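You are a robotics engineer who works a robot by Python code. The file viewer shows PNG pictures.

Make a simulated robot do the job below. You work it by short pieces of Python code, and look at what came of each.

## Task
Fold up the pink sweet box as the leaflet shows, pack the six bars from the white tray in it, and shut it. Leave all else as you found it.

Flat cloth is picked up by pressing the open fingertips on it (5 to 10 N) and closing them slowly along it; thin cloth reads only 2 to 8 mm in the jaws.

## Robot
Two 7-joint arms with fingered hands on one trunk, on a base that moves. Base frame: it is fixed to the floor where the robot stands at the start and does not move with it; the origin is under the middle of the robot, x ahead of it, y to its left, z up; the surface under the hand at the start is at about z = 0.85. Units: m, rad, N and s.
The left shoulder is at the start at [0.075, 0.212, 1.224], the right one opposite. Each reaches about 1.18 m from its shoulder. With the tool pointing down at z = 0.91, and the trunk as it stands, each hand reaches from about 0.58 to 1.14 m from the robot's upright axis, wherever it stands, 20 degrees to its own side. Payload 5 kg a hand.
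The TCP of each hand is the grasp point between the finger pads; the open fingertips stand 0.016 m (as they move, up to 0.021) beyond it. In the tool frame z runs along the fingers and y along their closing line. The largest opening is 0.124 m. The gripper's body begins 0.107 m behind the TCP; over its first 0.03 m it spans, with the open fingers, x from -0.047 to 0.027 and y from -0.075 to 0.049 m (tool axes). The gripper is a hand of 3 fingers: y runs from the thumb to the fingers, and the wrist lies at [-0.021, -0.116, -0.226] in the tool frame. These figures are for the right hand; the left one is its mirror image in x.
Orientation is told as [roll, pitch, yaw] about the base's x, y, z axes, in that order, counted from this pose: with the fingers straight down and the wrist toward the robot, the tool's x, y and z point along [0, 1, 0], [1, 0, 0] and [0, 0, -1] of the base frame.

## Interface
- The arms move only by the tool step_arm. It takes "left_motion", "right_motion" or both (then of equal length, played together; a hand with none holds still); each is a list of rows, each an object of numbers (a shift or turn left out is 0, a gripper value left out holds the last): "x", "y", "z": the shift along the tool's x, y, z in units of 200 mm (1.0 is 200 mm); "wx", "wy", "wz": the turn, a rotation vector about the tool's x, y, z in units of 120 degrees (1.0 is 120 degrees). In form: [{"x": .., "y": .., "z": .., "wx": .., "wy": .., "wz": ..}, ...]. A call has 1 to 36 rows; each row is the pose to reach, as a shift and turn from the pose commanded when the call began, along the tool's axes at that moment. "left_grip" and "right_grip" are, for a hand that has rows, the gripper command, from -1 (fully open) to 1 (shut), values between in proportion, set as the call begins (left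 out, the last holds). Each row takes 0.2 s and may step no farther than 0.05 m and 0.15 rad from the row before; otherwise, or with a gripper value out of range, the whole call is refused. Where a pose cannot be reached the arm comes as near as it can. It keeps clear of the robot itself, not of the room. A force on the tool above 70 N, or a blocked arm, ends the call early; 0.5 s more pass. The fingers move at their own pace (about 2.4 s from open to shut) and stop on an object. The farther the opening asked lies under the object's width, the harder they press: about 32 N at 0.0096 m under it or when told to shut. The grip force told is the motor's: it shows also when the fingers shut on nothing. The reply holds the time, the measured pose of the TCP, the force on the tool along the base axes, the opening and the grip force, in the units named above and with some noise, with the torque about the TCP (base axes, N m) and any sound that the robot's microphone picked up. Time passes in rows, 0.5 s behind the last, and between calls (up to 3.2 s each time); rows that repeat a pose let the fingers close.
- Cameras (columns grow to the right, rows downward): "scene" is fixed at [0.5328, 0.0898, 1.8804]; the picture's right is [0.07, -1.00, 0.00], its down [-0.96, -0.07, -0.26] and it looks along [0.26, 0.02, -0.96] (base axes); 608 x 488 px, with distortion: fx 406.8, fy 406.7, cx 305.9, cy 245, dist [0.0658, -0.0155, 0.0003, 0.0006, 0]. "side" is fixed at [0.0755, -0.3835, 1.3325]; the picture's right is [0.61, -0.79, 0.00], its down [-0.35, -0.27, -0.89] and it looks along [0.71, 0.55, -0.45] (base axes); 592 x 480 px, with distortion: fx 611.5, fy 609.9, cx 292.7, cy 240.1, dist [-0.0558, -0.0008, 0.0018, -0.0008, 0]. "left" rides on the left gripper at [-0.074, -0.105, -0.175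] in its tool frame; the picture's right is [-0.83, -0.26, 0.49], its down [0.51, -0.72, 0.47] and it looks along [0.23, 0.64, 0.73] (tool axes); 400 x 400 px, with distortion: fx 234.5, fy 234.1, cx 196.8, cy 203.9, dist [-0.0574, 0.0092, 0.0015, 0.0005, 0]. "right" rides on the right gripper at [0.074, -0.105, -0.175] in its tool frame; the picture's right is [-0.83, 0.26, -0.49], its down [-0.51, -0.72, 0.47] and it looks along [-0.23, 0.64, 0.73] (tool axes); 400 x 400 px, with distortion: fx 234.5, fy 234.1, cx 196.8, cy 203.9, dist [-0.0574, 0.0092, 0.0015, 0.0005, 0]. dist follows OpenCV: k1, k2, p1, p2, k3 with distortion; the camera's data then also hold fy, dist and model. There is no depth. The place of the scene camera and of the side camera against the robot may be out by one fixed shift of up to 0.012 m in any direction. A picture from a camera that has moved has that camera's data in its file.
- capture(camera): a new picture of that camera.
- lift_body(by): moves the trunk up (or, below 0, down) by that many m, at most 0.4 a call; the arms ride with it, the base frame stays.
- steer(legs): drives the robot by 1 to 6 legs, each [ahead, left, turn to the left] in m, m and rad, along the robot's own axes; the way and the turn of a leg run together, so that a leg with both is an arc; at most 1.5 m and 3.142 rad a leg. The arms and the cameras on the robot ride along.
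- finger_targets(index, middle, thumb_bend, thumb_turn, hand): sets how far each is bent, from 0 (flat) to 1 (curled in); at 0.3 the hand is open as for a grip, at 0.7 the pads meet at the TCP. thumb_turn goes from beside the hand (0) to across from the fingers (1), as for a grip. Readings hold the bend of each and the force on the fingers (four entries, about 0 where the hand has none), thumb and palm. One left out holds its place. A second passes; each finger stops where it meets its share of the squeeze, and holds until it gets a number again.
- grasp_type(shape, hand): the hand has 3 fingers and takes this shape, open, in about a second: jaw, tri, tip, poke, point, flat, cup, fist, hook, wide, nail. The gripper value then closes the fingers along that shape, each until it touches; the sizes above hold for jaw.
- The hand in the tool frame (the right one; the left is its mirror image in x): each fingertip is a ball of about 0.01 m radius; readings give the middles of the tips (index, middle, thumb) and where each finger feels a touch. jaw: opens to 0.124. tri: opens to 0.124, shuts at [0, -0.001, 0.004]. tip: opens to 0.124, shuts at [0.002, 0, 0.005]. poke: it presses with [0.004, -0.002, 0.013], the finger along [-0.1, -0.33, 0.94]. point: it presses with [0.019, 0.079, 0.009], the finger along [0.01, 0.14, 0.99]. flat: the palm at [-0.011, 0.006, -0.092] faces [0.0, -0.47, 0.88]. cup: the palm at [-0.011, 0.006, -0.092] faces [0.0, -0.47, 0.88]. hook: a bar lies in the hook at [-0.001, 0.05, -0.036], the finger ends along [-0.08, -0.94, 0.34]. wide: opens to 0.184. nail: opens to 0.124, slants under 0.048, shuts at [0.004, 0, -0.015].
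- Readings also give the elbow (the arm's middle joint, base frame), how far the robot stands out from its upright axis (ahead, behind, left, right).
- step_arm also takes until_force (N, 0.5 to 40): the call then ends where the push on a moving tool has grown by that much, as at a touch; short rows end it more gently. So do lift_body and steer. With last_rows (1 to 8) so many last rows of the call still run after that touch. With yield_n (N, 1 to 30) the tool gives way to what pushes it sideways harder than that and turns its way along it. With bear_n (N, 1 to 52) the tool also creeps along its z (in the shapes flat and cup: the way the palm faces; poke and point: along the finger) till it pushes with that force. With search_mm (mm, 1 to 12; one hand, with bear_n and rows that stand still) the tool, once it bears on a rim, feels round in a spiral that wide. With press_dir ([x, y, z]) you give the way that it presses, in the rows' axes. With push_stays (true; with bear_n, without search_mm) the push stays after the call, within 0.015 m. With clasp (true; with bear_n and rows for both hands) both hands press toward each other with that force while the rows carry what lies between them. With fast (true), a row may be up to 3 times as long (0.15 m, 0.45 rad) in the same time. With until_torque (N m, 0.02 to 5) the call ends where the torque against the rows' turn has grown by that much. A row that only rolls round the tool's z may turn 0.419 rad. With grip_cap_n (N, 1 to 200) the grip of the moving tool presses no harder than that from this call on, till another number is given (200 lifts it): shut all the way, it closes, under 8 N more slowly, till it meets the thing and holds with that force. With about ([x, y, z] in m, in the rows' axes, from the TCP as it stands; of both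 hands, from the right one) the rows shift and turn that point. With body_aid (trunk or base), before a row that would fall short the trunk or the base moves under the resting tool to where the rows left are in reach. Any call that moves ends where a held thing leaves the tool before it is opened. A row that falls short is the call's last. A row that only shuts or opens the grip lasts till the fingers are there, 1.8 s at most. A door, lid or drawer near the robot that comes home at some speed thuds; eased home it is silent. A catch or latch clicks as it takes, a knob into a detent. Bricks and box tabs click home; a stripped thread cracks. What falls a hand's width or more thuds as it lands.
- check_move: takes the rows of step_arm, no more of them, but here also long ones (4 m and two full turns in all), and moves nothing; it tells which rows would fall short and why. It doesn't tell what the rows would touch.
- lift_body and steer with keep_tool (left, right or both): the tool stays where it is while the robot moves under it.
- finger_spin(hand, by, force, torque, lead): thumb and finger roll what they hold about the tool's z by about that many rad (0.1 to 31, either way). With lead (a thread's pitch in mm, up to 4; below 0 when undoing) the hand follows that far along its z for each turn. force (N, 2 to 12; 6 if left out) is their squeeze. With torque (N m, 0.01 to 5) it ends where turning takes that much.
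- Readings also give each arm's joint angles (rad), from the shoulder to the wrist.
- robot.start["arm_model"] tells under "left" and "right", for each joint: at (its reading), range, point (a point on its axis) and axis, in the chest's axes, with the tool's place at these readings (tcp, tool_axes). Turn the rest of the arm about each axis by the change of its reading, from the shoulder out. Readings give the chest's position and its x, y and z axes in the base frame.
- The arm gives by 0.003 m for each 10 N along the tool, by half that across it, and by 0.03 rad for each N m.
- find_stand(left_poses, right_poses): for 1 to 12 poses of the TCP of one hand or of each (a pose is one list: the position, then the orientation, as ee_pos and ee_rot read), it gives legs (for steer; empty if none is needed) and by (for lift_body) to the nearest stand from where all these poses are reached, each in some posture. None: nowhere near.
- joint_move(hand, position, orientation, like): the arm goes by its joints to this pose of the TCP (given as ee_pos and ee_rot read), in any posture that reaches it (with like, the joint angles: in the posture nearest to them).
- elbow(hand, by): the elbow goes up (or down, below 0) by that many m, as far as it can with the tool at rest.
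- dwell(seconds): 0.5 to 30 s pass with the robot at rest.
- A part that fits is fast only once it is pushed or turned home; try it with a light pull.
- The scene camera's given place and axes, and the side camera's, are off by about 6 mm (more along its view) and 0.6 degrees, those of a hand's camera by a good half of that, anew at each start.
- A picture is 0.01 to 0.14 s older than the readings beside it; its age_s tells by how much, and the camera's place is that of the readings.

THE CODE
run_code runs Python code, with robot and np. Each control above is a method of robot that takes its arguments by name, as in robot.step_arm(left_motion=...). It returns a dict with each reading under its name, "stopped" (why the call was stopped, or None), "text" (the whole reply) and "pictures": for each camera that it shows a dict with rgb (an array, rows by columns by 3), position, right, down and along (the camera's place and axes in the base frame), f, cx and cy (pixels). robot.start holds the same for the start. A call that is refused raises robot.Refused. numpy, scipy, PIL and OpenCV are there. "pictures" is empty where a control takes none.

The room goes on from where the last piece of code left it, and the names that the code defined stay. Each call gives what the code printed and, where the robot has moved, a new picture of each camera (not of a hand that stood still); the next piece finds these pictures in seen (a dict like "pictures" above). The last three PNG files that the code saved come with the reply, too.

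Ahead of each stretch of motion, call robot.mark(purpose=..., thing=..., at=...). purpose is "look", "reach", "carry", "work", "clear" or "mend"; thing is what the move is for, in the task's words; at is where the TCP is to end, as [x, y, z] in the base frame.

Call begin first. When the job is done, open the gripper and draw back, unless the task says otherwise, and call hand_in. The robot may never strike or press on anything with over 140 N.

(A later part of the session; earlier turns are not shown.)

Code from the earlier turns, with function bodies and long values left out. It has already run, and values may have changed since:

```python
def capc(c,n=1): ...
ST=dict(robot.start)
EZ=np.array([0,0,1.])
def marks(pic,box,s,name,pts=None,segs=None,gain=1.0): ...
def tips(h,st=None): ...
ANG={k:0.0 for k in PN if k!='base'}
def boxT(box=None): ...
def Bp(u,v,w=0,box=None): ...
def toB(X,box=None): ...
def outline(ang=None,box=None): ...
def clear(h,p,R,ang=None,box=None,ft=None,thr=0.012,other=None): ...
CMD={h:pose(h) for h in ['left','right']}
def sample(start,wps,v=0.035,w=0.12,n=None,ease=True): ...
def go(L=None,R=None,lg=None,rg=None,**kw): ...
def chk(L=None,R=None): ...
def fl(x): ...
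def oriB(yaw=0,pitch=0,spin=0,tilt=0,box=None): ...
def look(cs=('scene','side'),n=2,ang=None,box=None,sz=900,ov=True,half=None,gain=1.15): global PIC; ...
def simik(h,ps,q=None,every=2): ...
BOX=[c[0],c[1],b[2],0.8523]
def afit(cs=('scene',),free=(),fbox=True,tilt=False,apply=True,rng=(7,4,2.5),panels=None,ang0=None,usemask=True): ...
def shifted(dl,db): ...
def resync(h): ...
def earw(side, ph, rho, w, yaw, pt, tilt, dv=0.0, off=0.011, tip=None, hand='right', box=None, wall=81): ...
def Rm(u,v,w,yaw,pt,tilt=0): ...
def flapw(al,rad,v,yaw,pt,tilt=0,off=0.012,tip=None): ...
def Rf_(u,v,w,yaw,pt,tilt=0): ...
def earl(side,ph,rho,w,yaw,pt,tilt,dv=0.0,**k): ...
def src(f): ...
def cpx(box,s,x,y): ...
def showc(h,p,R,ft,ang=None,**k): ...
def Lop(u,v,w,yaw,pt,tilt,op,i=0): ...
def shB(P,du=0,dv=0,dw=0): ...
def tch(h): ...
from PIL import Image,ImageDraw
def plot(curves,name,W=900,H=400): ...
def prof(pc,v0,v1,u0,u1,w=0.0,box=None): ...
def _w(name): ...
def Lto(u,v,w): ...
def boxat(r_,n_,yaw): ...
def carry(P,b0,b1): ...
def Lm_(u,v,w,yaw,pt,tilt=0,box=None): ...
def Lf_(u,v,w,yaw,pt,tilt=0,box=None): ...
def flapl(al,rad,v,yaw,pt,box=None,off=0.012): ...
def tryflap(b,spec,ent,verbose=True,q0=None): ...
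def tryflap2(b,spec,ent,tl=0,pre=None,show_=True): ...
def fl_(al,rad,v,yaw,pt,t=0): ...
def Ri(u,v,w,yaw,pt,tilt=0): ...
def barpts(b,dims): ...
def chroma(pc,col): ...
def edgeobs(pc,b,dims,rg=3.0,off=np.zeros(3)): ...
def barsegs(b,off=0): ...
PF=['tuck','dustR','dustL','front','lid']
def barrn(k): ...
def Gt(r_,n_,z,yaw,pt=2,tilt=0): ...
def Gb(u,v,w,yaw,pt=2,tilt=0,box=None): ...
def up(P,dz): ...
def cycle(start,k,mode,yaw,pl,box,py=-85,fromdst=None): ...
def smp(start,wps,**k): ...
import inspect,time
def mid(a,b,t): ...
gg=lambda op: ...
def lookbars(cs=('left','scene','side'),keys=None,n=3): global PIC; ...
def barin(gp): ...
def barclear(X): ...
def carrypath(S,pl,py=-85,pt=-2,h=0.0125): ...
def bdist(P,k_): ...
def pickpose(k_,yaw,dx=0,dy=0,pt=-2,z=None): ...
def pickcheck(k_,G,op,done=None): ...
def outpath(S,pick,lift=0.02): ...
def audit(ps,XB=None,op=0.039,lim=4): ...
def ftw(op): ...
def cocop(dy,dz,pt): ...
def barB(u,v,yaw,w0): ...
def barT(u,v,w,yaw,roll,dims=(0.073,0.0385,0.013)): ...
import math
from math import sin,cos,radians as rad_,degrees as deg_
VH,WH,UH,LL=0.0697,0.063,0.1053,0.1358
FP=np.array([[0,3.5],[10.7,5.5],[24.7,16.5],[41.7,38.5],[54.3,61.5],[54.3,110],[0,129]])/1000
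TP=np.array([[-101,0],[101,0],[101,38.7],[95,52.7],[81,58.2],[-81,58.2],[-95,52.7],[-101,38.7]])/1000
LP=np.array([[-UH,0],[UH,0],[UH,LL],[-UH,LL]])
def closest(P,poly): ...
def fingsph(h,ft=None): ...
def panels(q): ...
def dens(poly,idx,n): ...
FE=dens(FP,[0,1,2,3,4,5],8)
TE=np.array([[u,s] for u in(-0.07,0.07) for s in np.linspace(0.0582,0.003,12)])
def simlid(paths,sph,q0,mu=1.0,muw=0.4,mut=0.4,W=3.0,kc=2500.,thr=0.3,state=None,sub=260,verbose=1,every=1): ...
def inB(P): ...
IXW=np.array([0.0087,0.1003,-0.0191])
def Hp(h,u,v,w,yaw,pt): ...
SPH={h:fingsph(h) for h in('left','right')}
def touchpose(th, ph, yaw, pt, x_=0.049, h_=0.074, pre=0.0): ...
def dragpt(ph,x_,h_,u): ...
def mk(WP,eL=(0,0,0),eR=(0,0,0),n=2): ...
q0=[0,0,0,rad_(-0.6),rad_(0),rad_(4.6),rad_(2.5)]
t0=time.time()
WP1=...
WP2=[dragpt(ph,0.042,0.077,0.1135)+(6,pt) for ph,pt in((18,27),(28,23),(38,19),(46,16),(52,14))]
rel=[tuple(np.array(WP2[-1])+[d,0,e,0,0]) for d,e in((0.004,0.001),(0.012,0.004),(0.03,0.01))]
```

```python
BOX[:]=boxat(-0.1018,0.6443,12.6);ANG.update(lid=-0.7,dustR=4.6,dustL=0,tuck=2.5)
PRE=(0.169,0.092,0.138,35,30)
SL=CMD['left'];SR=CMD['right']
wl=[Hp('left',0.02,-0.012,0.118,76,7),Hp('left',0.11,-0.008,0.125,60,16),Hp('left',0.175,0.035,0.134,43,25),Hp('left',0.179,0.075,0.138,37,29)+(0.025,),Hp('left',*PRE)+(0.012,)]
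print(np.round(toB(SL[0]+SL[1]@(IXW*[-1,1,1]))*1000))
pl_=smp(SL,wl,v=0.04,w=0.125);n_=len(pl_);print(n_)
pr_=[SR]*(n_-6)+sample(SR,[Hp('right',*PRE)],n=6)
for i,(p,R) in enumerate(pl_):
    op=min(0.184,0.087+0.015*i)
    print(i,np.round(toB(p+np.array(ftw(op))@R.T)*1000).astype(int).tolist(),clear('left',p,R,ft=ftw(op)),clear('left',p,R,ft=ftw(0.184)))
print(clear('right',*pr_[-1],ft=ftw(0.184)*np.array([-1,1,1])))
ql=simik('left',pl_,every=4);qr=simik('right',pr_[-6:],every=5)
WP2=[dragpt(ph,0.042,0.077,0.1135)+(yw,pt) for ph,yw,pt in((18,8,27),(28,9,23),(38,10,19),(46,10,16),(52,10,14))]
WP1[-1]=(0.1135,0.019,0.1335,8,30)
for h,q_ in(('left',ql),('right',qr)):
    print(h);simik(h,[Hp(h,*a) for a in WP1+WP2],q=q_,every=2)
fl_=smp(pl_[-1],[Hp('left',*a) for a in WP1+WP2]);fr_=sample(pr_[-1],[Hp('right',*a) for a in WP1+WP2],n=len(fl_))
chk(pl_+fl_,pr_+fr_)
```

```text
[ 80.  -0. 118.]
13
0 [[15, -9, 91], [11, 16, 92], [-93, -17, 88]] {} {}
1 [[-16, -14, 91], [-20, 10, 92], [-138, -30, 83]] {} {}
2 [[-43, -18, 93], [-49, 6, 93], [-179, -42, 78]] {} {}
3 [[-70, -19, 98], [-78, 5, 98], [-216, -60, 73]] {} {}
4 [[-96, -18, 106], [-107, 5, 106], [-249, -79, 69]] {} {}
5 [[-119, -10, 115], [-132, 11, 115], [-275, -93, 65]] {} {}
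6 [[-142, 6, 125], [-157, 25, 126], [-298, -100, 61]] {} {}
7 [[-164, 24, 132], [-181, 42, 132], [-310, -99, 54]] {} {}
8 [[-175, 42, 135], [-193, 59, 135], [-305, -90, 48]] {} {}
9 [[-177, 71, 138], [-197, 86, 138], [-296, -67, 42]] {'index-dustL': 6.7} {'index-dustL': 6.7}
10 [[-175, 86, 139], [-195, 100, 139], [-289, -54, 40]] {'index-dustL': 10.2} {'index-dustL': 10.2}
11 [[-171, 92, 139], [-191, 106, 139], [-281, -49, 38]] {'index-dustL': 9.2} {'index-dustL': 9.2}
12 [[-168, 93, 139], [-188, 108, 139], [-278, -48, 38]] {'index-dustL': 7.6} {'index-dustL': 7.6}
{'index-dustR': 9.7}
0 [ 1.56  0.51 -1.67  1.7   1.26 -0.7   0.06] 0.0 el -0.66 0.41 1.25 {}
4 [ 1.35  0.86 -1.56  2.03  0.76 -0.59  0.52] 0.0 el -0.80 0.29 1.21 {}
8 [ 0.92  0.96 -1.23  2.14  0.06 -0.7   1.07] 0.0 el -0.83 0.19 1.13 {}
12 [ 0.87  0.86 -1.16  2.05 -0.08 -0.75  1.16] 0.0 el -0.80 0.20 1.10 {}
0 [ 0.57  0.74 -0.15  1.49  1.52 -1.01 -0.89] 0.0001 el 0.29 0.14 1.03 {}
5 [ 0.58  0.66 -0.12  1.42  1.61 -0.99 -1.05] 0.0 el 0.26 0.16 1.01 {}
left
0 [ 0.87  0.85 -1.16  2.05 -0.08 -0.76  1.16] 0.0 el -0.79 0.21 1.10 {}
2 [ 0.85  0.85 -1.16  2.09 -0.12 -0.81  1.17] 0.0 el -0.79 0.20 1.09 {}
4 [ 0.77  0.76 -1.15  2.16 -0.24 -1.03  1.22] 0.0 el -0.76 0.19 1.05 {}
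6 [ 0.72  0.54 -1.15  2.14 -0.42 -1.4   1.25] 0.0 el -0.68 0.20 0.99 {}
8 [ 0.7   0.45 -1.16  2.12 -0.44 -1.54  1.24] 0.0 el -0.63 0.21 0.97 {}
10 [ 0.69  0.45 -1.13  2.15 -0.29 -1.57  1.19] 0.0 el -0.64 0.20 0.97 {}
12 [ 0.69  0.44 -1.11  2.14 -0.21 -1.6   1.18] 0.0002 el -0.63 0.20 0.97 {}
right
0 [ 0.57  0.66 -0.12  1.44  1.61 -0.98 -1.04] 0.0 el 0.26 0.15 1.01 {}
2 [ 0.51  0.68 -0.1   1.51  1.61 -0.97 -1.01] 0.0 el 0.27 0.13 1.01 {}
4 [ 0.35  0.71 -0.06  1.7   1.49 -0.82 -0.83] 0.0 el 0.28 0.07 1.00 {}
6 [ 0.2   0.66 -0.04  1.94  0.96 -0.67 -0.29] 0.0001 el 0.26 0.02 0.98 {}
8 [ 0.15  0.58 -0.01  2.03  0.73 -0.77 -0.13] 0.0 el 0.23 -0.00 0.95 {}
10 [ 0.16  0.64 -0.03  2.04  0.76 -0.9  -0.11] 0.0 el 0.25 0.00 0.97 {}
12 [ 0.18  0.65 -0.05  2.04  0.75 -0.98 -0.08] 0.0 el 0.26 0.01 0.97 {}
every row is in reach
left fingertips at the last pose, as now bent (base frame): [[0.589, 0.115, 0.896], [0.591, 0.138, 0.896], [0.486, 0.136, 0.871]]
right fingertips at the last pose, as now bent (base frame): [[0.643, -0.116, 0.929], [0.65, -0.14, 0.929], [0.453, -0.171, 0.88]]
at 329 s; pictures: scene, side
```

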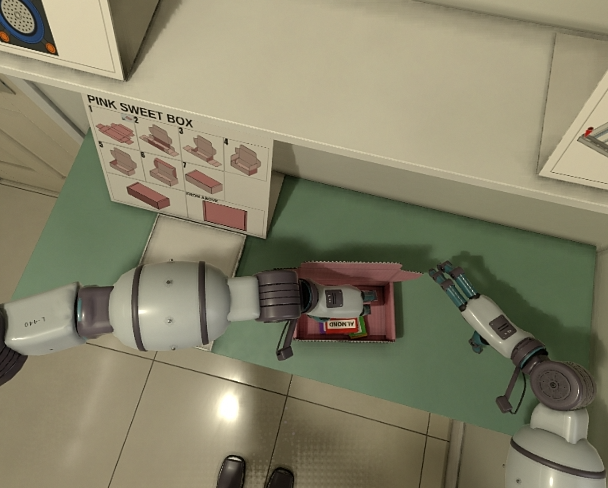

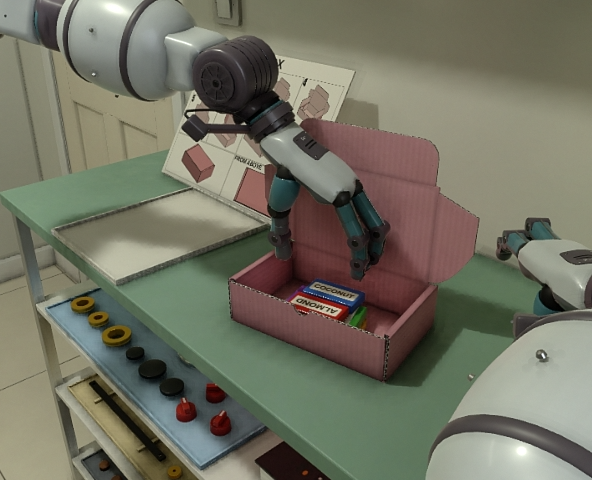

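```python
wl=[Hp('left',0.02,-0.012,0.118,76,7),Hp('left',0.11,-0.008,0.125,60,16),Hp('left',0.179,0.035,0.134,43,25),Hp('left',0.184,0.078,0.138,37,29)+(0.028,),Hp('left',*PRE)+(0.012,)]
pl_=smp(SL,wl,v=0.04,w=0.125);n_=len(pl_)
pr_=[SR]*(n_-6)+sample(SR,[Hp('right',*PRE)],n=6)
robot.mark(purpose='reach',thing='side flaps of the lid',at=fl(pl_[-1][0]))
r=go(pl_,pr_,lg=-1,grip_cap_n=200)
look(('scene','side'))
afit(('scene','side'),free=('lid','dustR','dustL','tuck'),rng=(3,2),panels=PF,usemask=False,apply=False)
def two(ims,name):
    I=Image.new('RGB',(sum(a.width for a in ims),max(a.height for a in ims)));x=0
    for a in ims: I.paste(a,(x,0));x+=a.width
    I.save(name)
TT=np.r_[tips('left'),tips('right')]
marks(PIC['scene'],(225,235,475,365),4.4,'a.png',segs=outline(),pts=TT,gain=1.2)
marks(PIC['side'],(190,100,560,400),2.9,'b.png',segs=outline(),pts=TT,gain=1.2)
two([marks(capc(h,3),(0,0,400,400),1.9,None,segs=outline(),pts=tips(h),gain=1.3) for h in('left','right')],'c.png')
```

```text
t 332.6 stopped: None
  * left joints allow a turn about the tool's z of: [5.411, -2.443]
  * right joints allow a turn about the tool's z of: [4.887, -2.269]
  left tipsB [[-169, 92, 139], [-189, 106, 139], [-278, -49, 37]] F [-0.1, -0.2, -0.5] ff [0.0, 0.1, 0.0, 0.0, 0.0, 0.0] op 0.1838 err [-1.3  0.3  1.1] elbow rnz -0.80 0.20 1.10
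  right tipsB [[169, 92, 139], [189, 108, 139], [278, -47, 37]] F [-0.4, 0.1, 0.5] ff [0.0, 0.0, 0.1, 0.1, 0.1, 0.0] op 0.1834 err [-0.1 -0.6  0.8] elbow rnz 0.26 0.16 1.01
scene crop (251, 238, 445, 364) scale 4.6
side crop (207, 95, 501, 404) scale 2.9
box r -0.1028 n 0.6434 yaw 12.7 [0.8523] {'lid': -0.9, 'dustR': 4.5, 'dustL': 2.9, 'tuck': 3.3} n 205 med res 0.40 {'sc.tuck': 23, 'sc.dustR': 16, 'sc.dustL': 19, 'sc.lid': 1, 'si.tuck': 35, 'si.dustR': 22, 'si.dustL': 13, 'si.lid': 3}
at 333 s; pictures: scene, right, left, side, a.png, b.png, c.png
```

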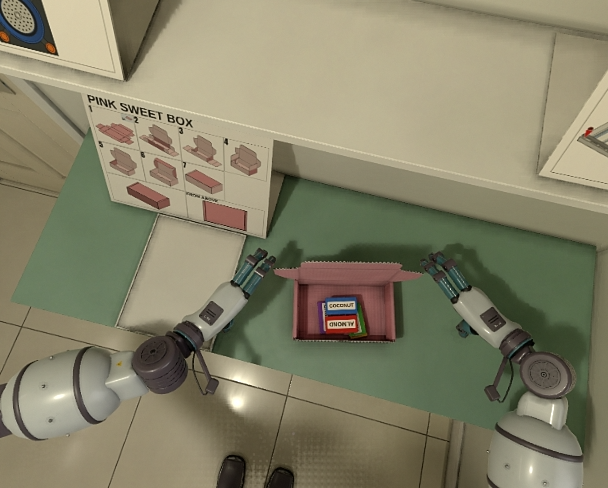

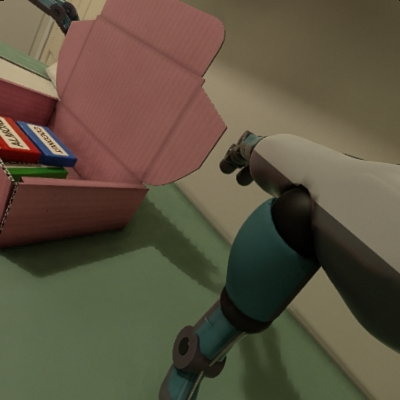

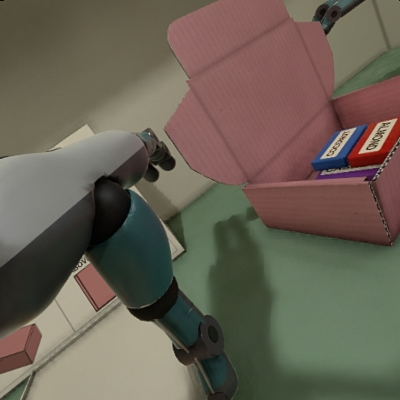

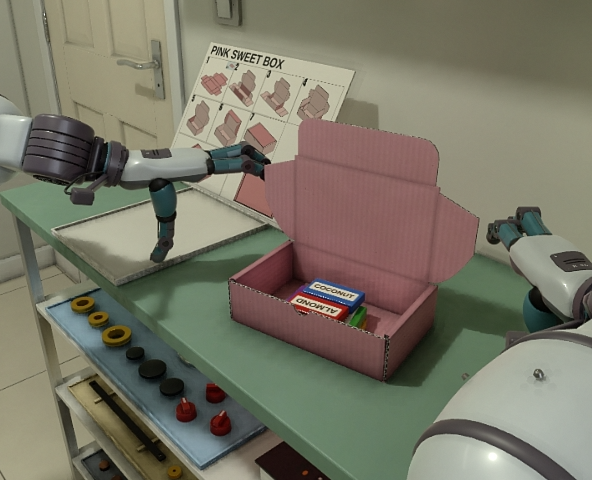

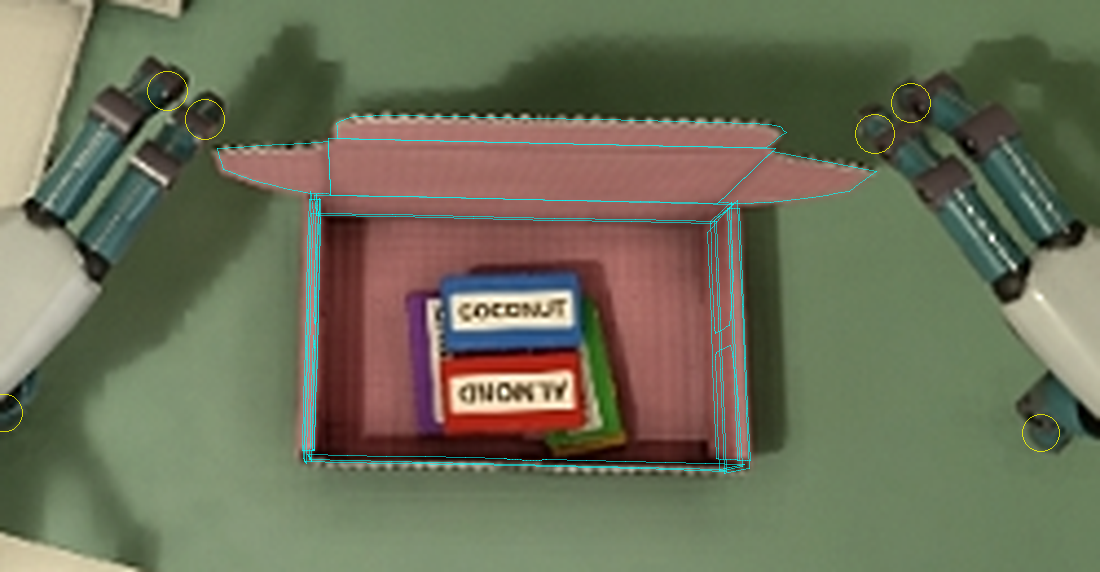

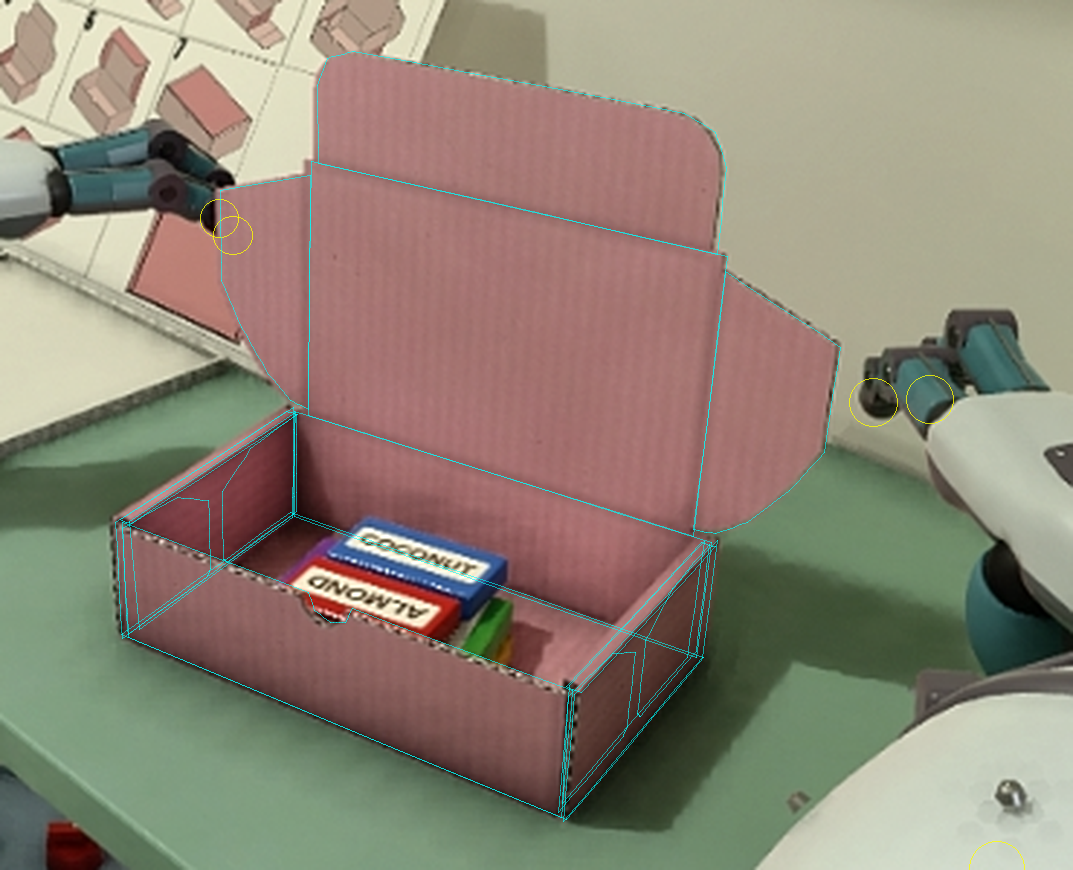

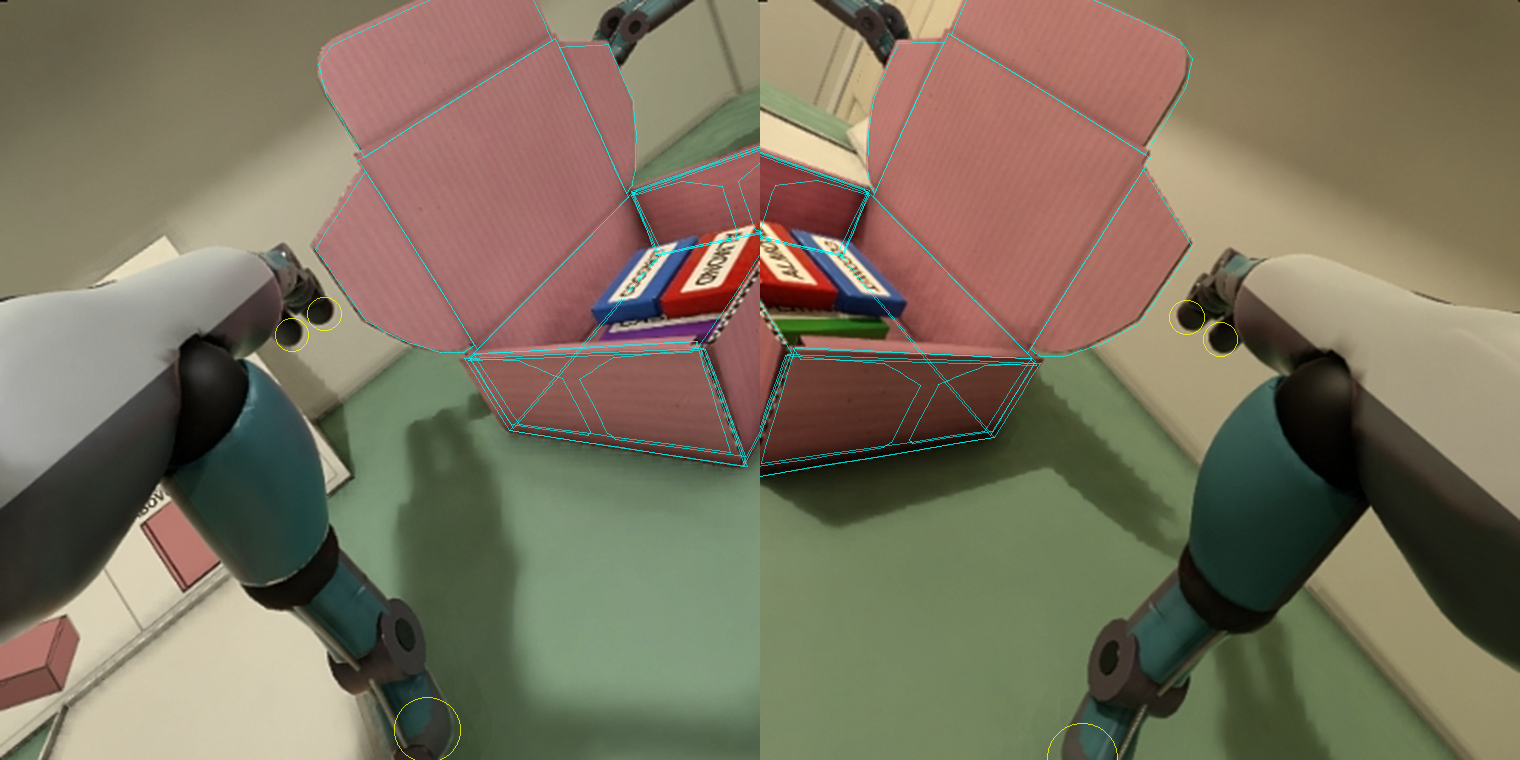

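```python
BOX[:]=boxat(-0.1024,0.6440,12.6)
def both(WP,v=0.011,w=0.08,eL=(0,0,0),eR=(0,0,0),ease=True):
    f=lambda h,e:[Hp(h,a[0]+e[0],a[1]+e[1],a[2]+e[2],a[3],a[4]) for a in WP]
    # sample in tip space so that the tips follow the way points
    out={}
    for h,e in(('left',eL),('right',eR)):
        o=IXW*[1 if h=='right' else -1,1,1];tp=lambda P:(P[0]+P[1]@o,P[1])
        ps=sample(tp(CMD[h]),[tp(P) for P in f(h,e)],v=v,w=w,n=len(out['left']) if out else None,ease=ease)
        out[h]=[(p-R@o,R) for p,R in ps]
    return out['left'],out['right']
L_,R_=both(WP1[:5]);print(len(L_))
robot.mark(purpose='work',thing='side flaps of the lid',at=fl(Hp('left',*WP1[-1])[0]))
r=go(L_,R_);print(tch('left'),tch('right'))
def lidlook(ang,free=('lid','dustR','dustL','tuck'),fit_=True,rng=(6,3,2),cams=('scene','side','left','right')):
    global PIC
    ANG.update(ang);PIC={c:capc(c,3) for c in('scene','side','left','right')}
    if fit_: afit(cams,free=free,rng=rng,panels=PF,usemask=False)
    lidshow()
def lidshow(ov=True):
    TT=np.r_[tips('left'),tips('right')];sg=outline() if ov else None
    marks(PIC['scene'],(235,235,465,385),4.4,'a.png',segs=sg,pts=TT if ov else None,gain=1.2)
    marks(PIC['side'],(170,100,540,400),2.9,'b.png',segs=sg,pts=TT if ov else None,gain=1.2)
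    two([marks(PIC[h],(0,0,400,400),1.9,None,segs=sg,pts=tips(h) if ov else None,gain=1.3) for h in('left','right')],'c.png')
lidlook(dict(lid=5,dustL=42,dustR=45),fit_=False)
```

```text
8
t 334.9 stopped: None
  * left_touch: [[-0.0204, 0.0947, -0.0446], -, -]
  * right_touch: [[0.0207, 0.0931, -0.0461], -, -]
  * left joints allow a turn about the tool's z of: [1.571, -2.269]
  * right joints allow a turn about the tool's z of: [3.491, -2.793]
  left tipsB [[-148, 36, 138], [-172, 47, 137], [-239, -118, 33]] F [-0.8, 5.0, 1.9] ff [4.5, 0.1, 0.1, 0.1, 0.1, 0.0] op 0.1838 err [-2.4  1.5  1.2] elbow rnz -0.76 0.18 1.04
  right tipsB [[148, 37, 135], [170, 51, 136], [238, -114, 33]] F [0.3, -3.8, 1.4] ff [3.6, 0.1, 0.1, 0.0, 0.0, 0.1] op 0.183 err [ 0.8 -1.   0.4] elbow rnz 0.27 0.07 1.00
[[-149.2, 13.4, 156.5], None, None] [[148.3, 14.1, 155.7], None, None]
at 335 s; pictures: scene, right, left, side, a.png, b.png, c.png
```

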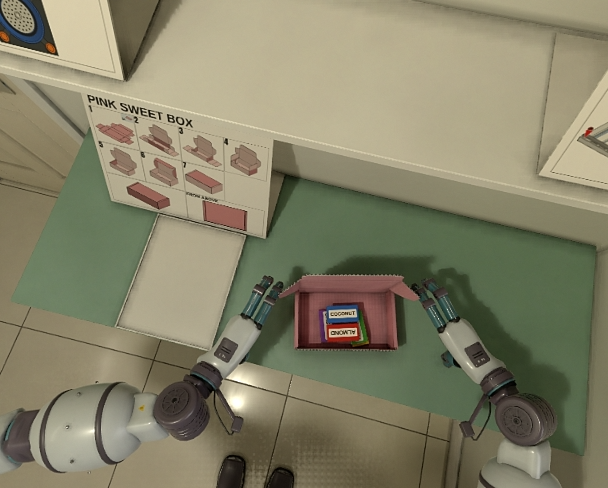

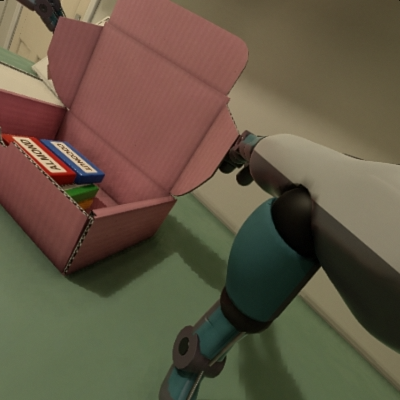

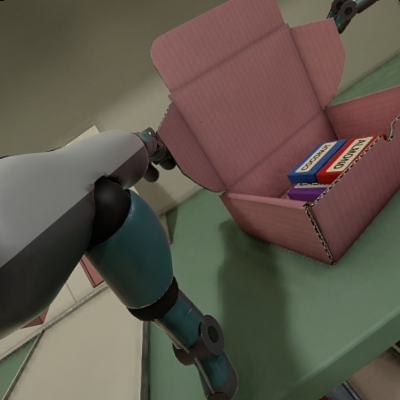

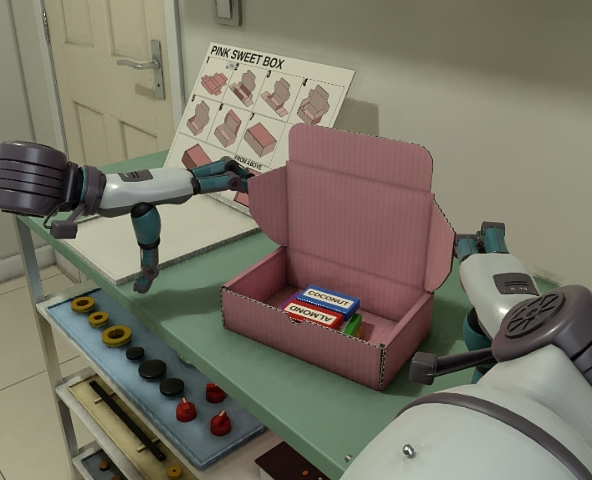

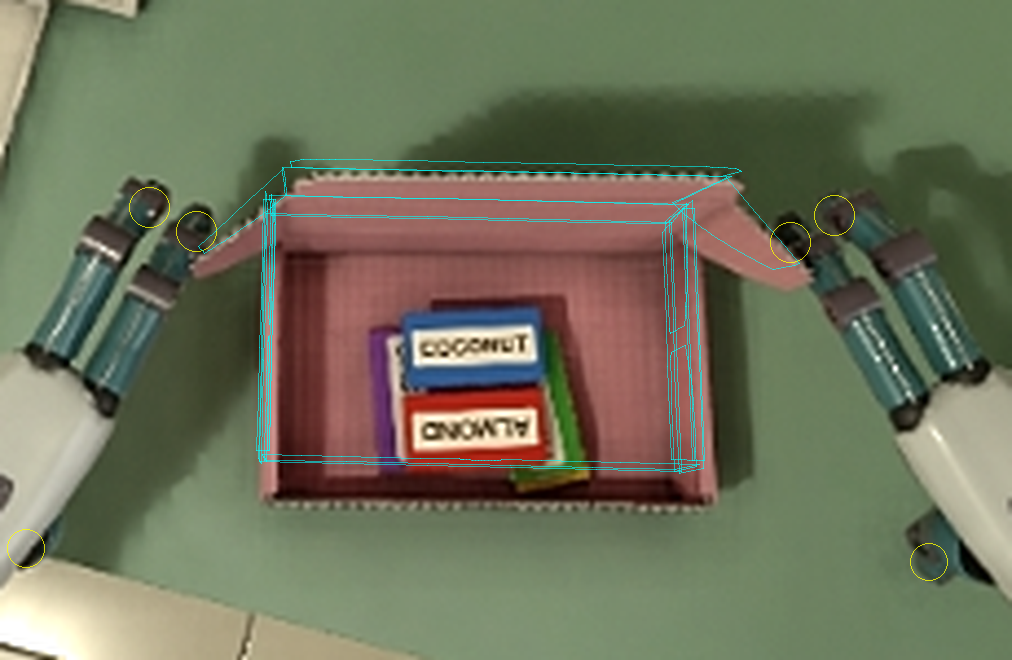

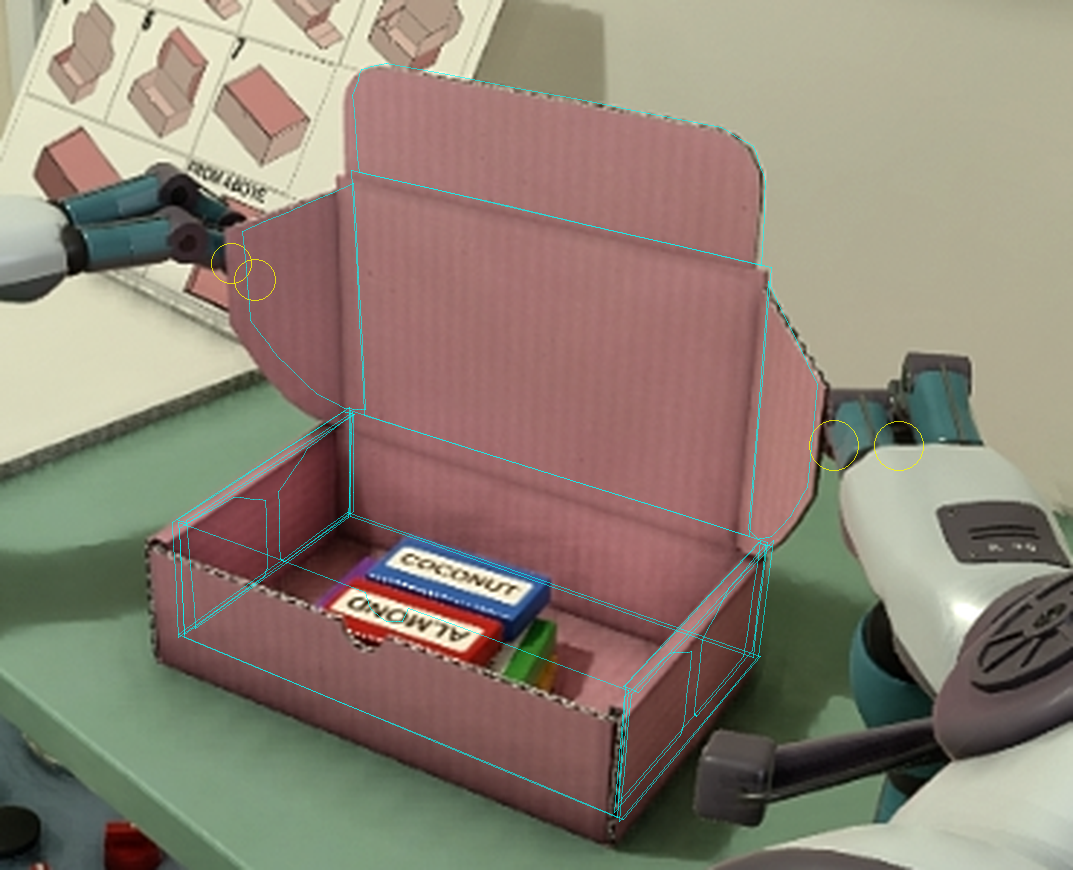

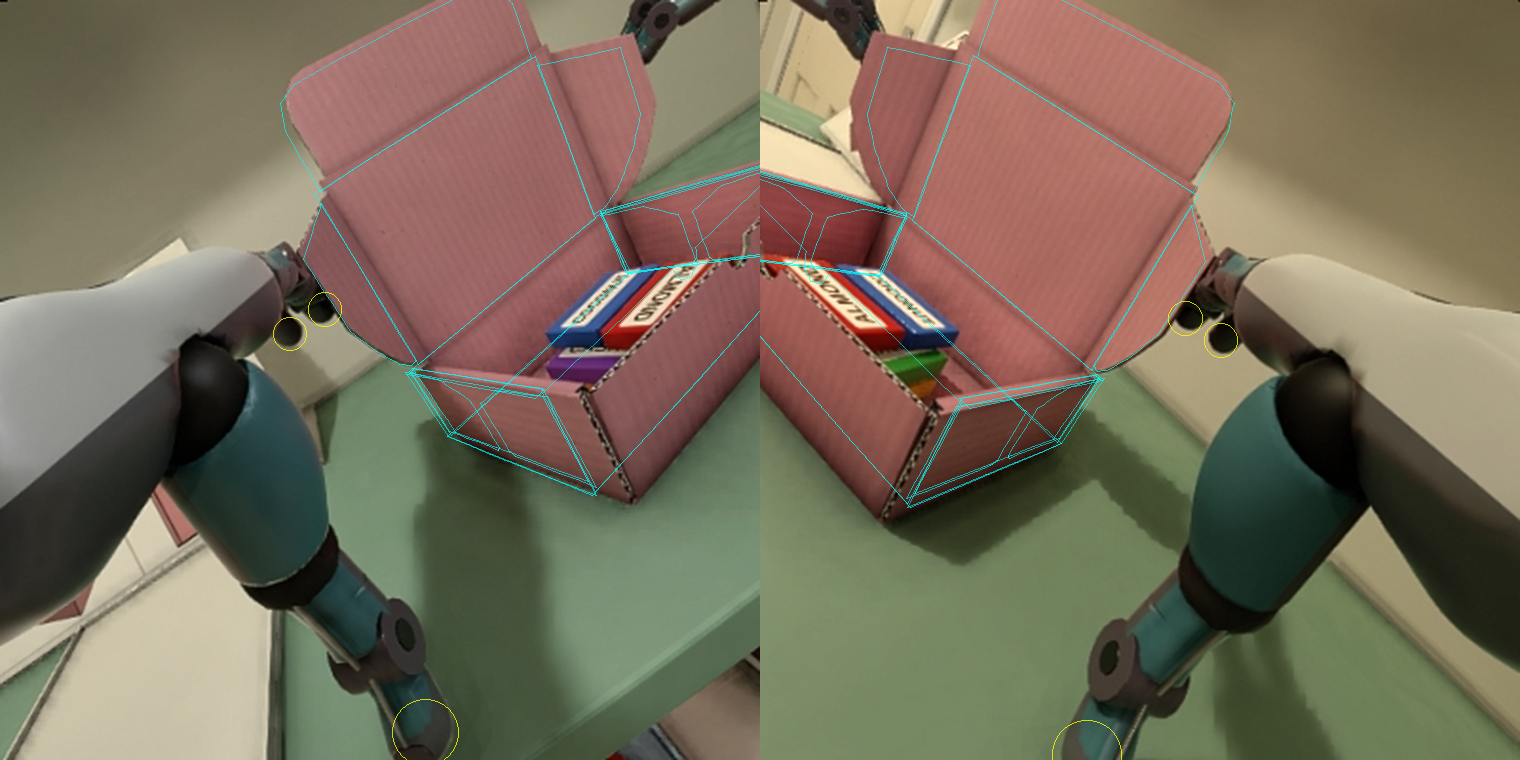

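```python
Bold=list(BOX)
c=Bp(0.002,-0.020);BOX[0],BOX[1]=c[0],c[1]
ANG.update(lid=-0.5,dustL=35,dustR=37)
afit(('scene','side','left','right'),free=('lid','dustR','dustL','tuck'),rng=(6,3,2),panels=PF,usemask=False)
lidshow()
print(np.round(toB(tips('left'))*1000,1),np.round(toB(tips('right'))*1000,1),tch('left'),tch('right'))
Rb=boxT()[1];print(np.array(ST['left_force'])@Rb,np.array(ST['right_force'])@Rb,ST['left_wrist_torque'],ST['right_wrist_torque'],ST['left_fingertips'],ST['right_fingertips'])
```

```text
box r -0.0957 n 0.6250 yaw 13.5 [0.8523] {'lid': 2.2, 'dustR': 38.1, 'dustL': 33.0, 'tuck': -0.6} n 379 med res 0.52 {'sc.tuck': 31, 'sc.dustR': 16, 'sc.dustL': 19, 'sc.lid': 4, 'si.tuck': 39, 'si.dustR': 18, 'si.dustL': 16, 'si.lid': 3, 'le.tuck': 24, 'le.dustR': 21, 'le.dustL': 20, 'le.lid': 3, 'ri.tuck': 24, 'ri.dustR': 18, 'ri.dustL': 22, 'ri.lid': 3}
[[-149.7   57.9  137.8]
 [-173.4   70.   137.2]
 [-242.5  -93.9   32.9]] [[146.5  54.7 135.3]
 [169.   68.3 135.8]
 [234.3 -97.6  32.7]] [[-151.1, 35.8, 156.5], None, None] [[146.3, 31.7, 155.7], None, None]
[-5.046  -0.4217  1.9   ] [3.8118 0.0134 1.4   ] [-0.5, -0.14, 0.22] [0.4, -0.04, -0.17] [[-0.0108, 0.1026, -0.0184], [0.0158, 0.102, -0.0186], [0.0005, -0.1037, -0.0189]] [[0.0099, 0.1004, -0.0183], [-0.0163, 0.1024, -0.0179], [0.0, -0.1029, -0.0186]]
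at 335 s; pictures: a.png, b.png, c.png
```

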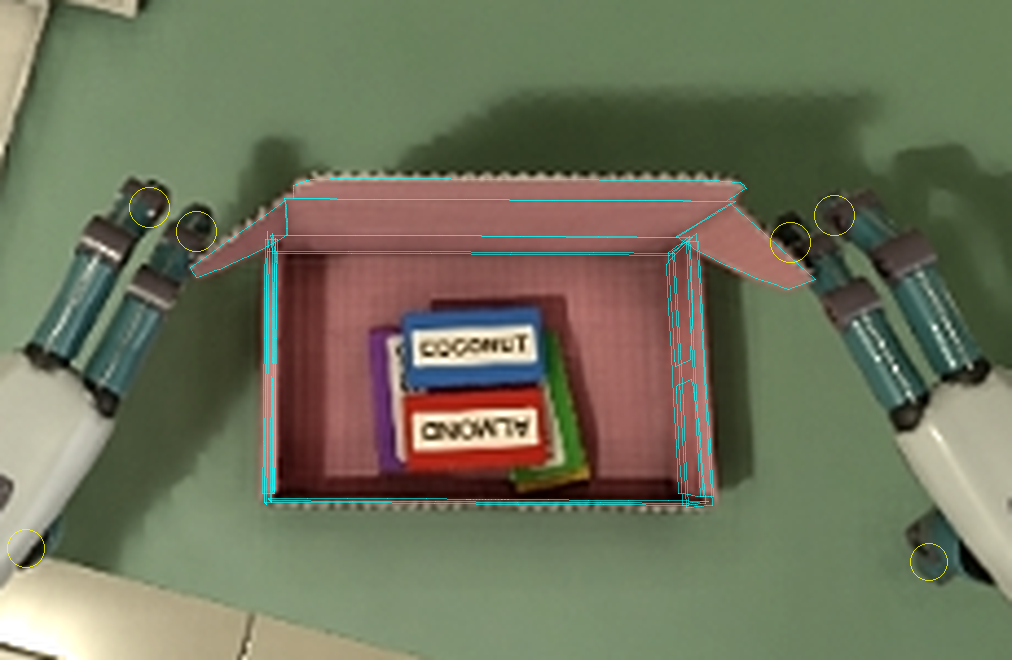

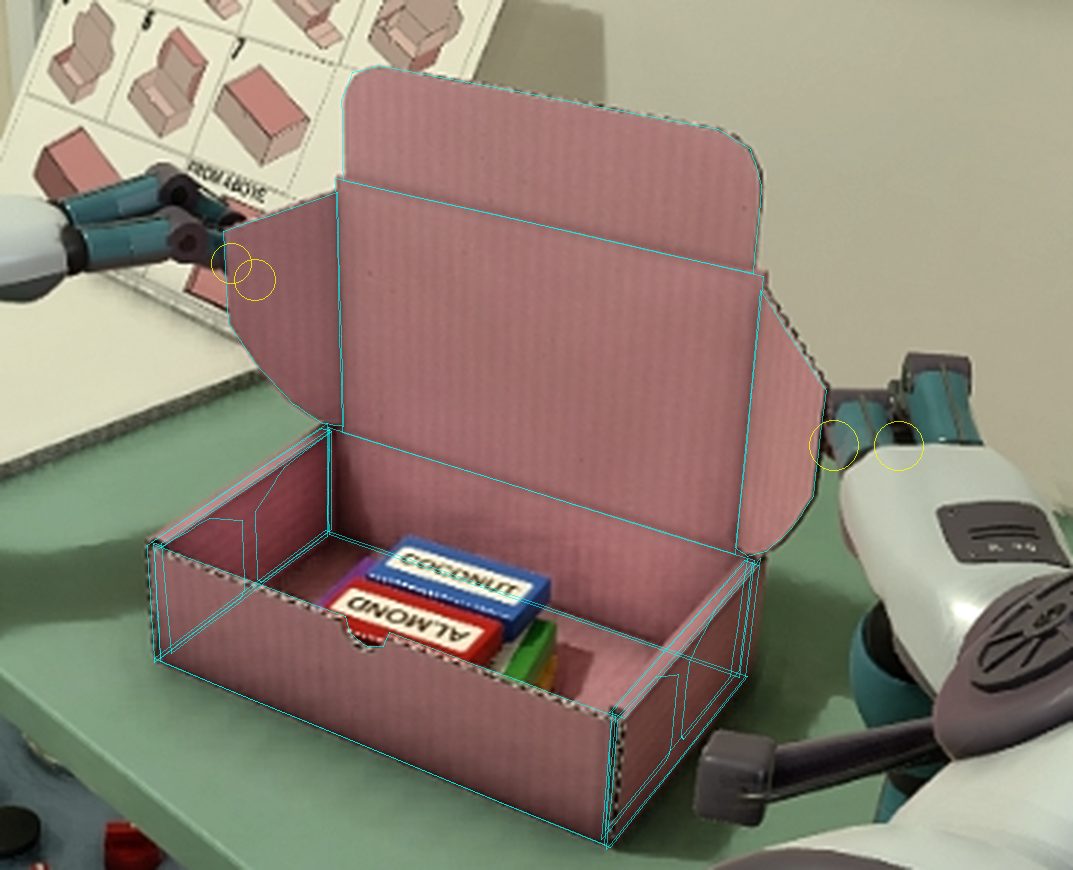

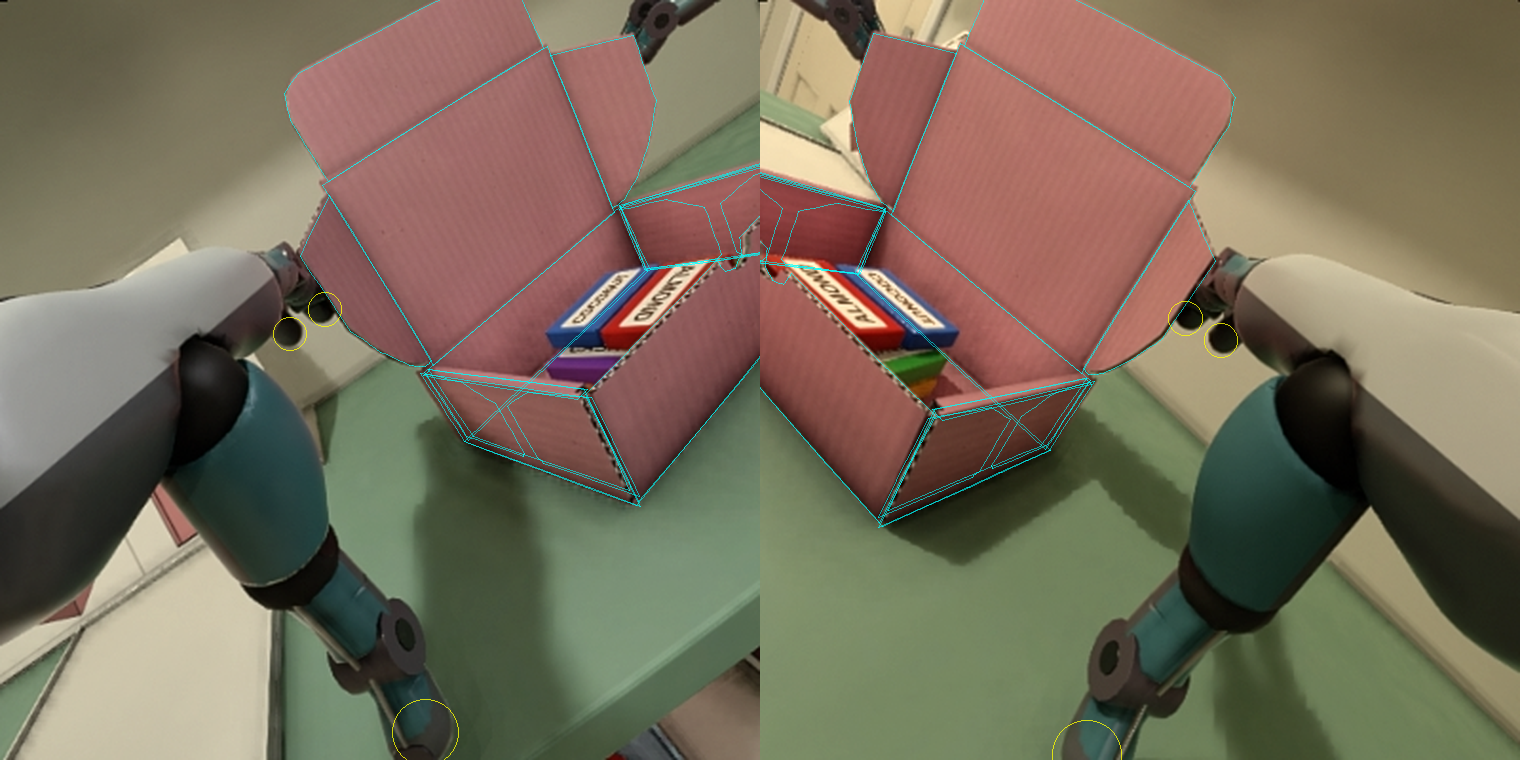

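```python
src=inspect.getsource(simlid)
src=src.replace("state=None,","state=None,mM=1.,mS=1.,").replace("k=2.15e-5*Lc*57.3*(1-0.25*thr);My=1.6e-4*Lc;sl=0.9e-5*Lc*57.3","My=1.6e-4*Lc*mM;sl=0.9e-5*Lc*57.3*mS;k=(My*(1-thr)+sl*1.571)/0.785").replace("mob=np.array([1,1,90,55,300,300,260])*0.045/kc","mob=np.array([1,1,90,55,300,300,260])*0.045/kc")
exec(src)
def fingsph(h):
    sx=1 if h=='right' else -1;S=[]
    def cap_(a,b,ra,rb,n):
        for t in np.linspace(0,1,n): S.append(np.r_[np.array(a)*(1-t)+np.array(b)*t,ra*(1-t)+rb*t])
    for x,e in((0.0087,0),(-0.016,0.003)):
        n_=4 if e==0 else 2
        cap_((x,0.1003,-0.0191),(x,0.100+e,-0.035),0.0093,0.0098,n_);cap_((x,0.099+e,-0.041),(x,0.0835+e,-0.0692-e),0.0116,0.0122,n_+3);cap_((x,0.077,-0.075),(x,0.042,-0.105),0.0118,0.012,n_+3)
    S=np.array(S);S[:,0]*=sx;return S
SPH={h:fingsph(h) for h in('left','right')}
Bnew=list(BOX);BOX[:]=Bold
past=mk([PRE]+WP1[:5]);BOX[:]=Bnew
q0=[0,0,0,rad_(-0.7),rad_(1),rad_(4.6),rad_(2.5)]
for mM,mS,thr,mu,W in((2,2,0.3,1,3),(4,1.3,0.3,1,3),(4,1.3,0.8,1,2.2),(5,1,0.5,1,2.2)):
    print(mM,mS,thr,mu,W);q,st=simlid(past,SPH,q0,mu=mu,W=W,thr=thr,kc=2000,mM=mM,mS=mS,every=20,sub=240)
```

```text
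2 2 0.3 1 3
1 box 0.0 0.0 0.0 lid -1 dL 1 dR 5 tk 2 {'l': ([0.0, 0.0, 0.0], None), 'r': ([0.0, 0.0, 0.0], None)}
10 box 1.9 -7.6 0.1 lid 4 dL 41 dR 45 tk 2 {'l': ([3.4, -0.3, -0.2], ('dL', 4, [54.0, 93.0])), 'r': ([-3.3, -0.5, 0.4], ('dR', 5, [54.0, 96.0]))}
4 1.3 0.3 1 3
1 box 0.0 0.0 0.0 lid -1 dL 1 dR 5 tk 2 {'l': ([0.0, 0.0, 0.0], None), 'r': ([0.0, 0.0, 0.0], None)}
10 box 2.2 -8.9 0.4 lid 4 dL 40 dR 45 tk 2 {'l': ([4.0, 0.0, -0.7], ('dL', 5, [54.0, 96.0])), 'r': ([-3.4, -0.5, -0.1], ('dR', 5, [54.0, 96.0]))}
4 1.3 0.8 1 2.2
1 box 0.0 0.0 0.0 lid -1 dL 1 dR 5 tk 2 {'l': ([0.0, 0.0, 0.0], None), 'r': ([0.0, 0.0, 0.0], None)}
10 box 1.5 -20.6 0.3 lid 1 dL 37 dR 41 tk 2 {'l': ([5.5, 1.0, -3.2], ('dL', 6, [54.0, 96.0])), 'r': ([-5.3, 1.1, -3.0], ('dR', 6, [54.0, 96.0]))}
5 1 0.5 1 2.2
1 box 0.0 0.0 0.0 lid -1 dL 1 dR 5 tk 2 {'l': ([0.0, 0.0, 0.0], None), 'r': ([0.0, 0.0, 0.0], None)}
10 box 1.5 -18.7 0.5 lid 1 dL 37 dR 41 tk 2 {'l': ([5.0, 0.6, -1.7], ('dL', 6, [54.0, 97.0])), 'r': ([-5.5, 1.1, -4.0], ('dR', 6, [54.0, 97.0]))}
at 335 s; pictures: none, as the robot has not moved
```

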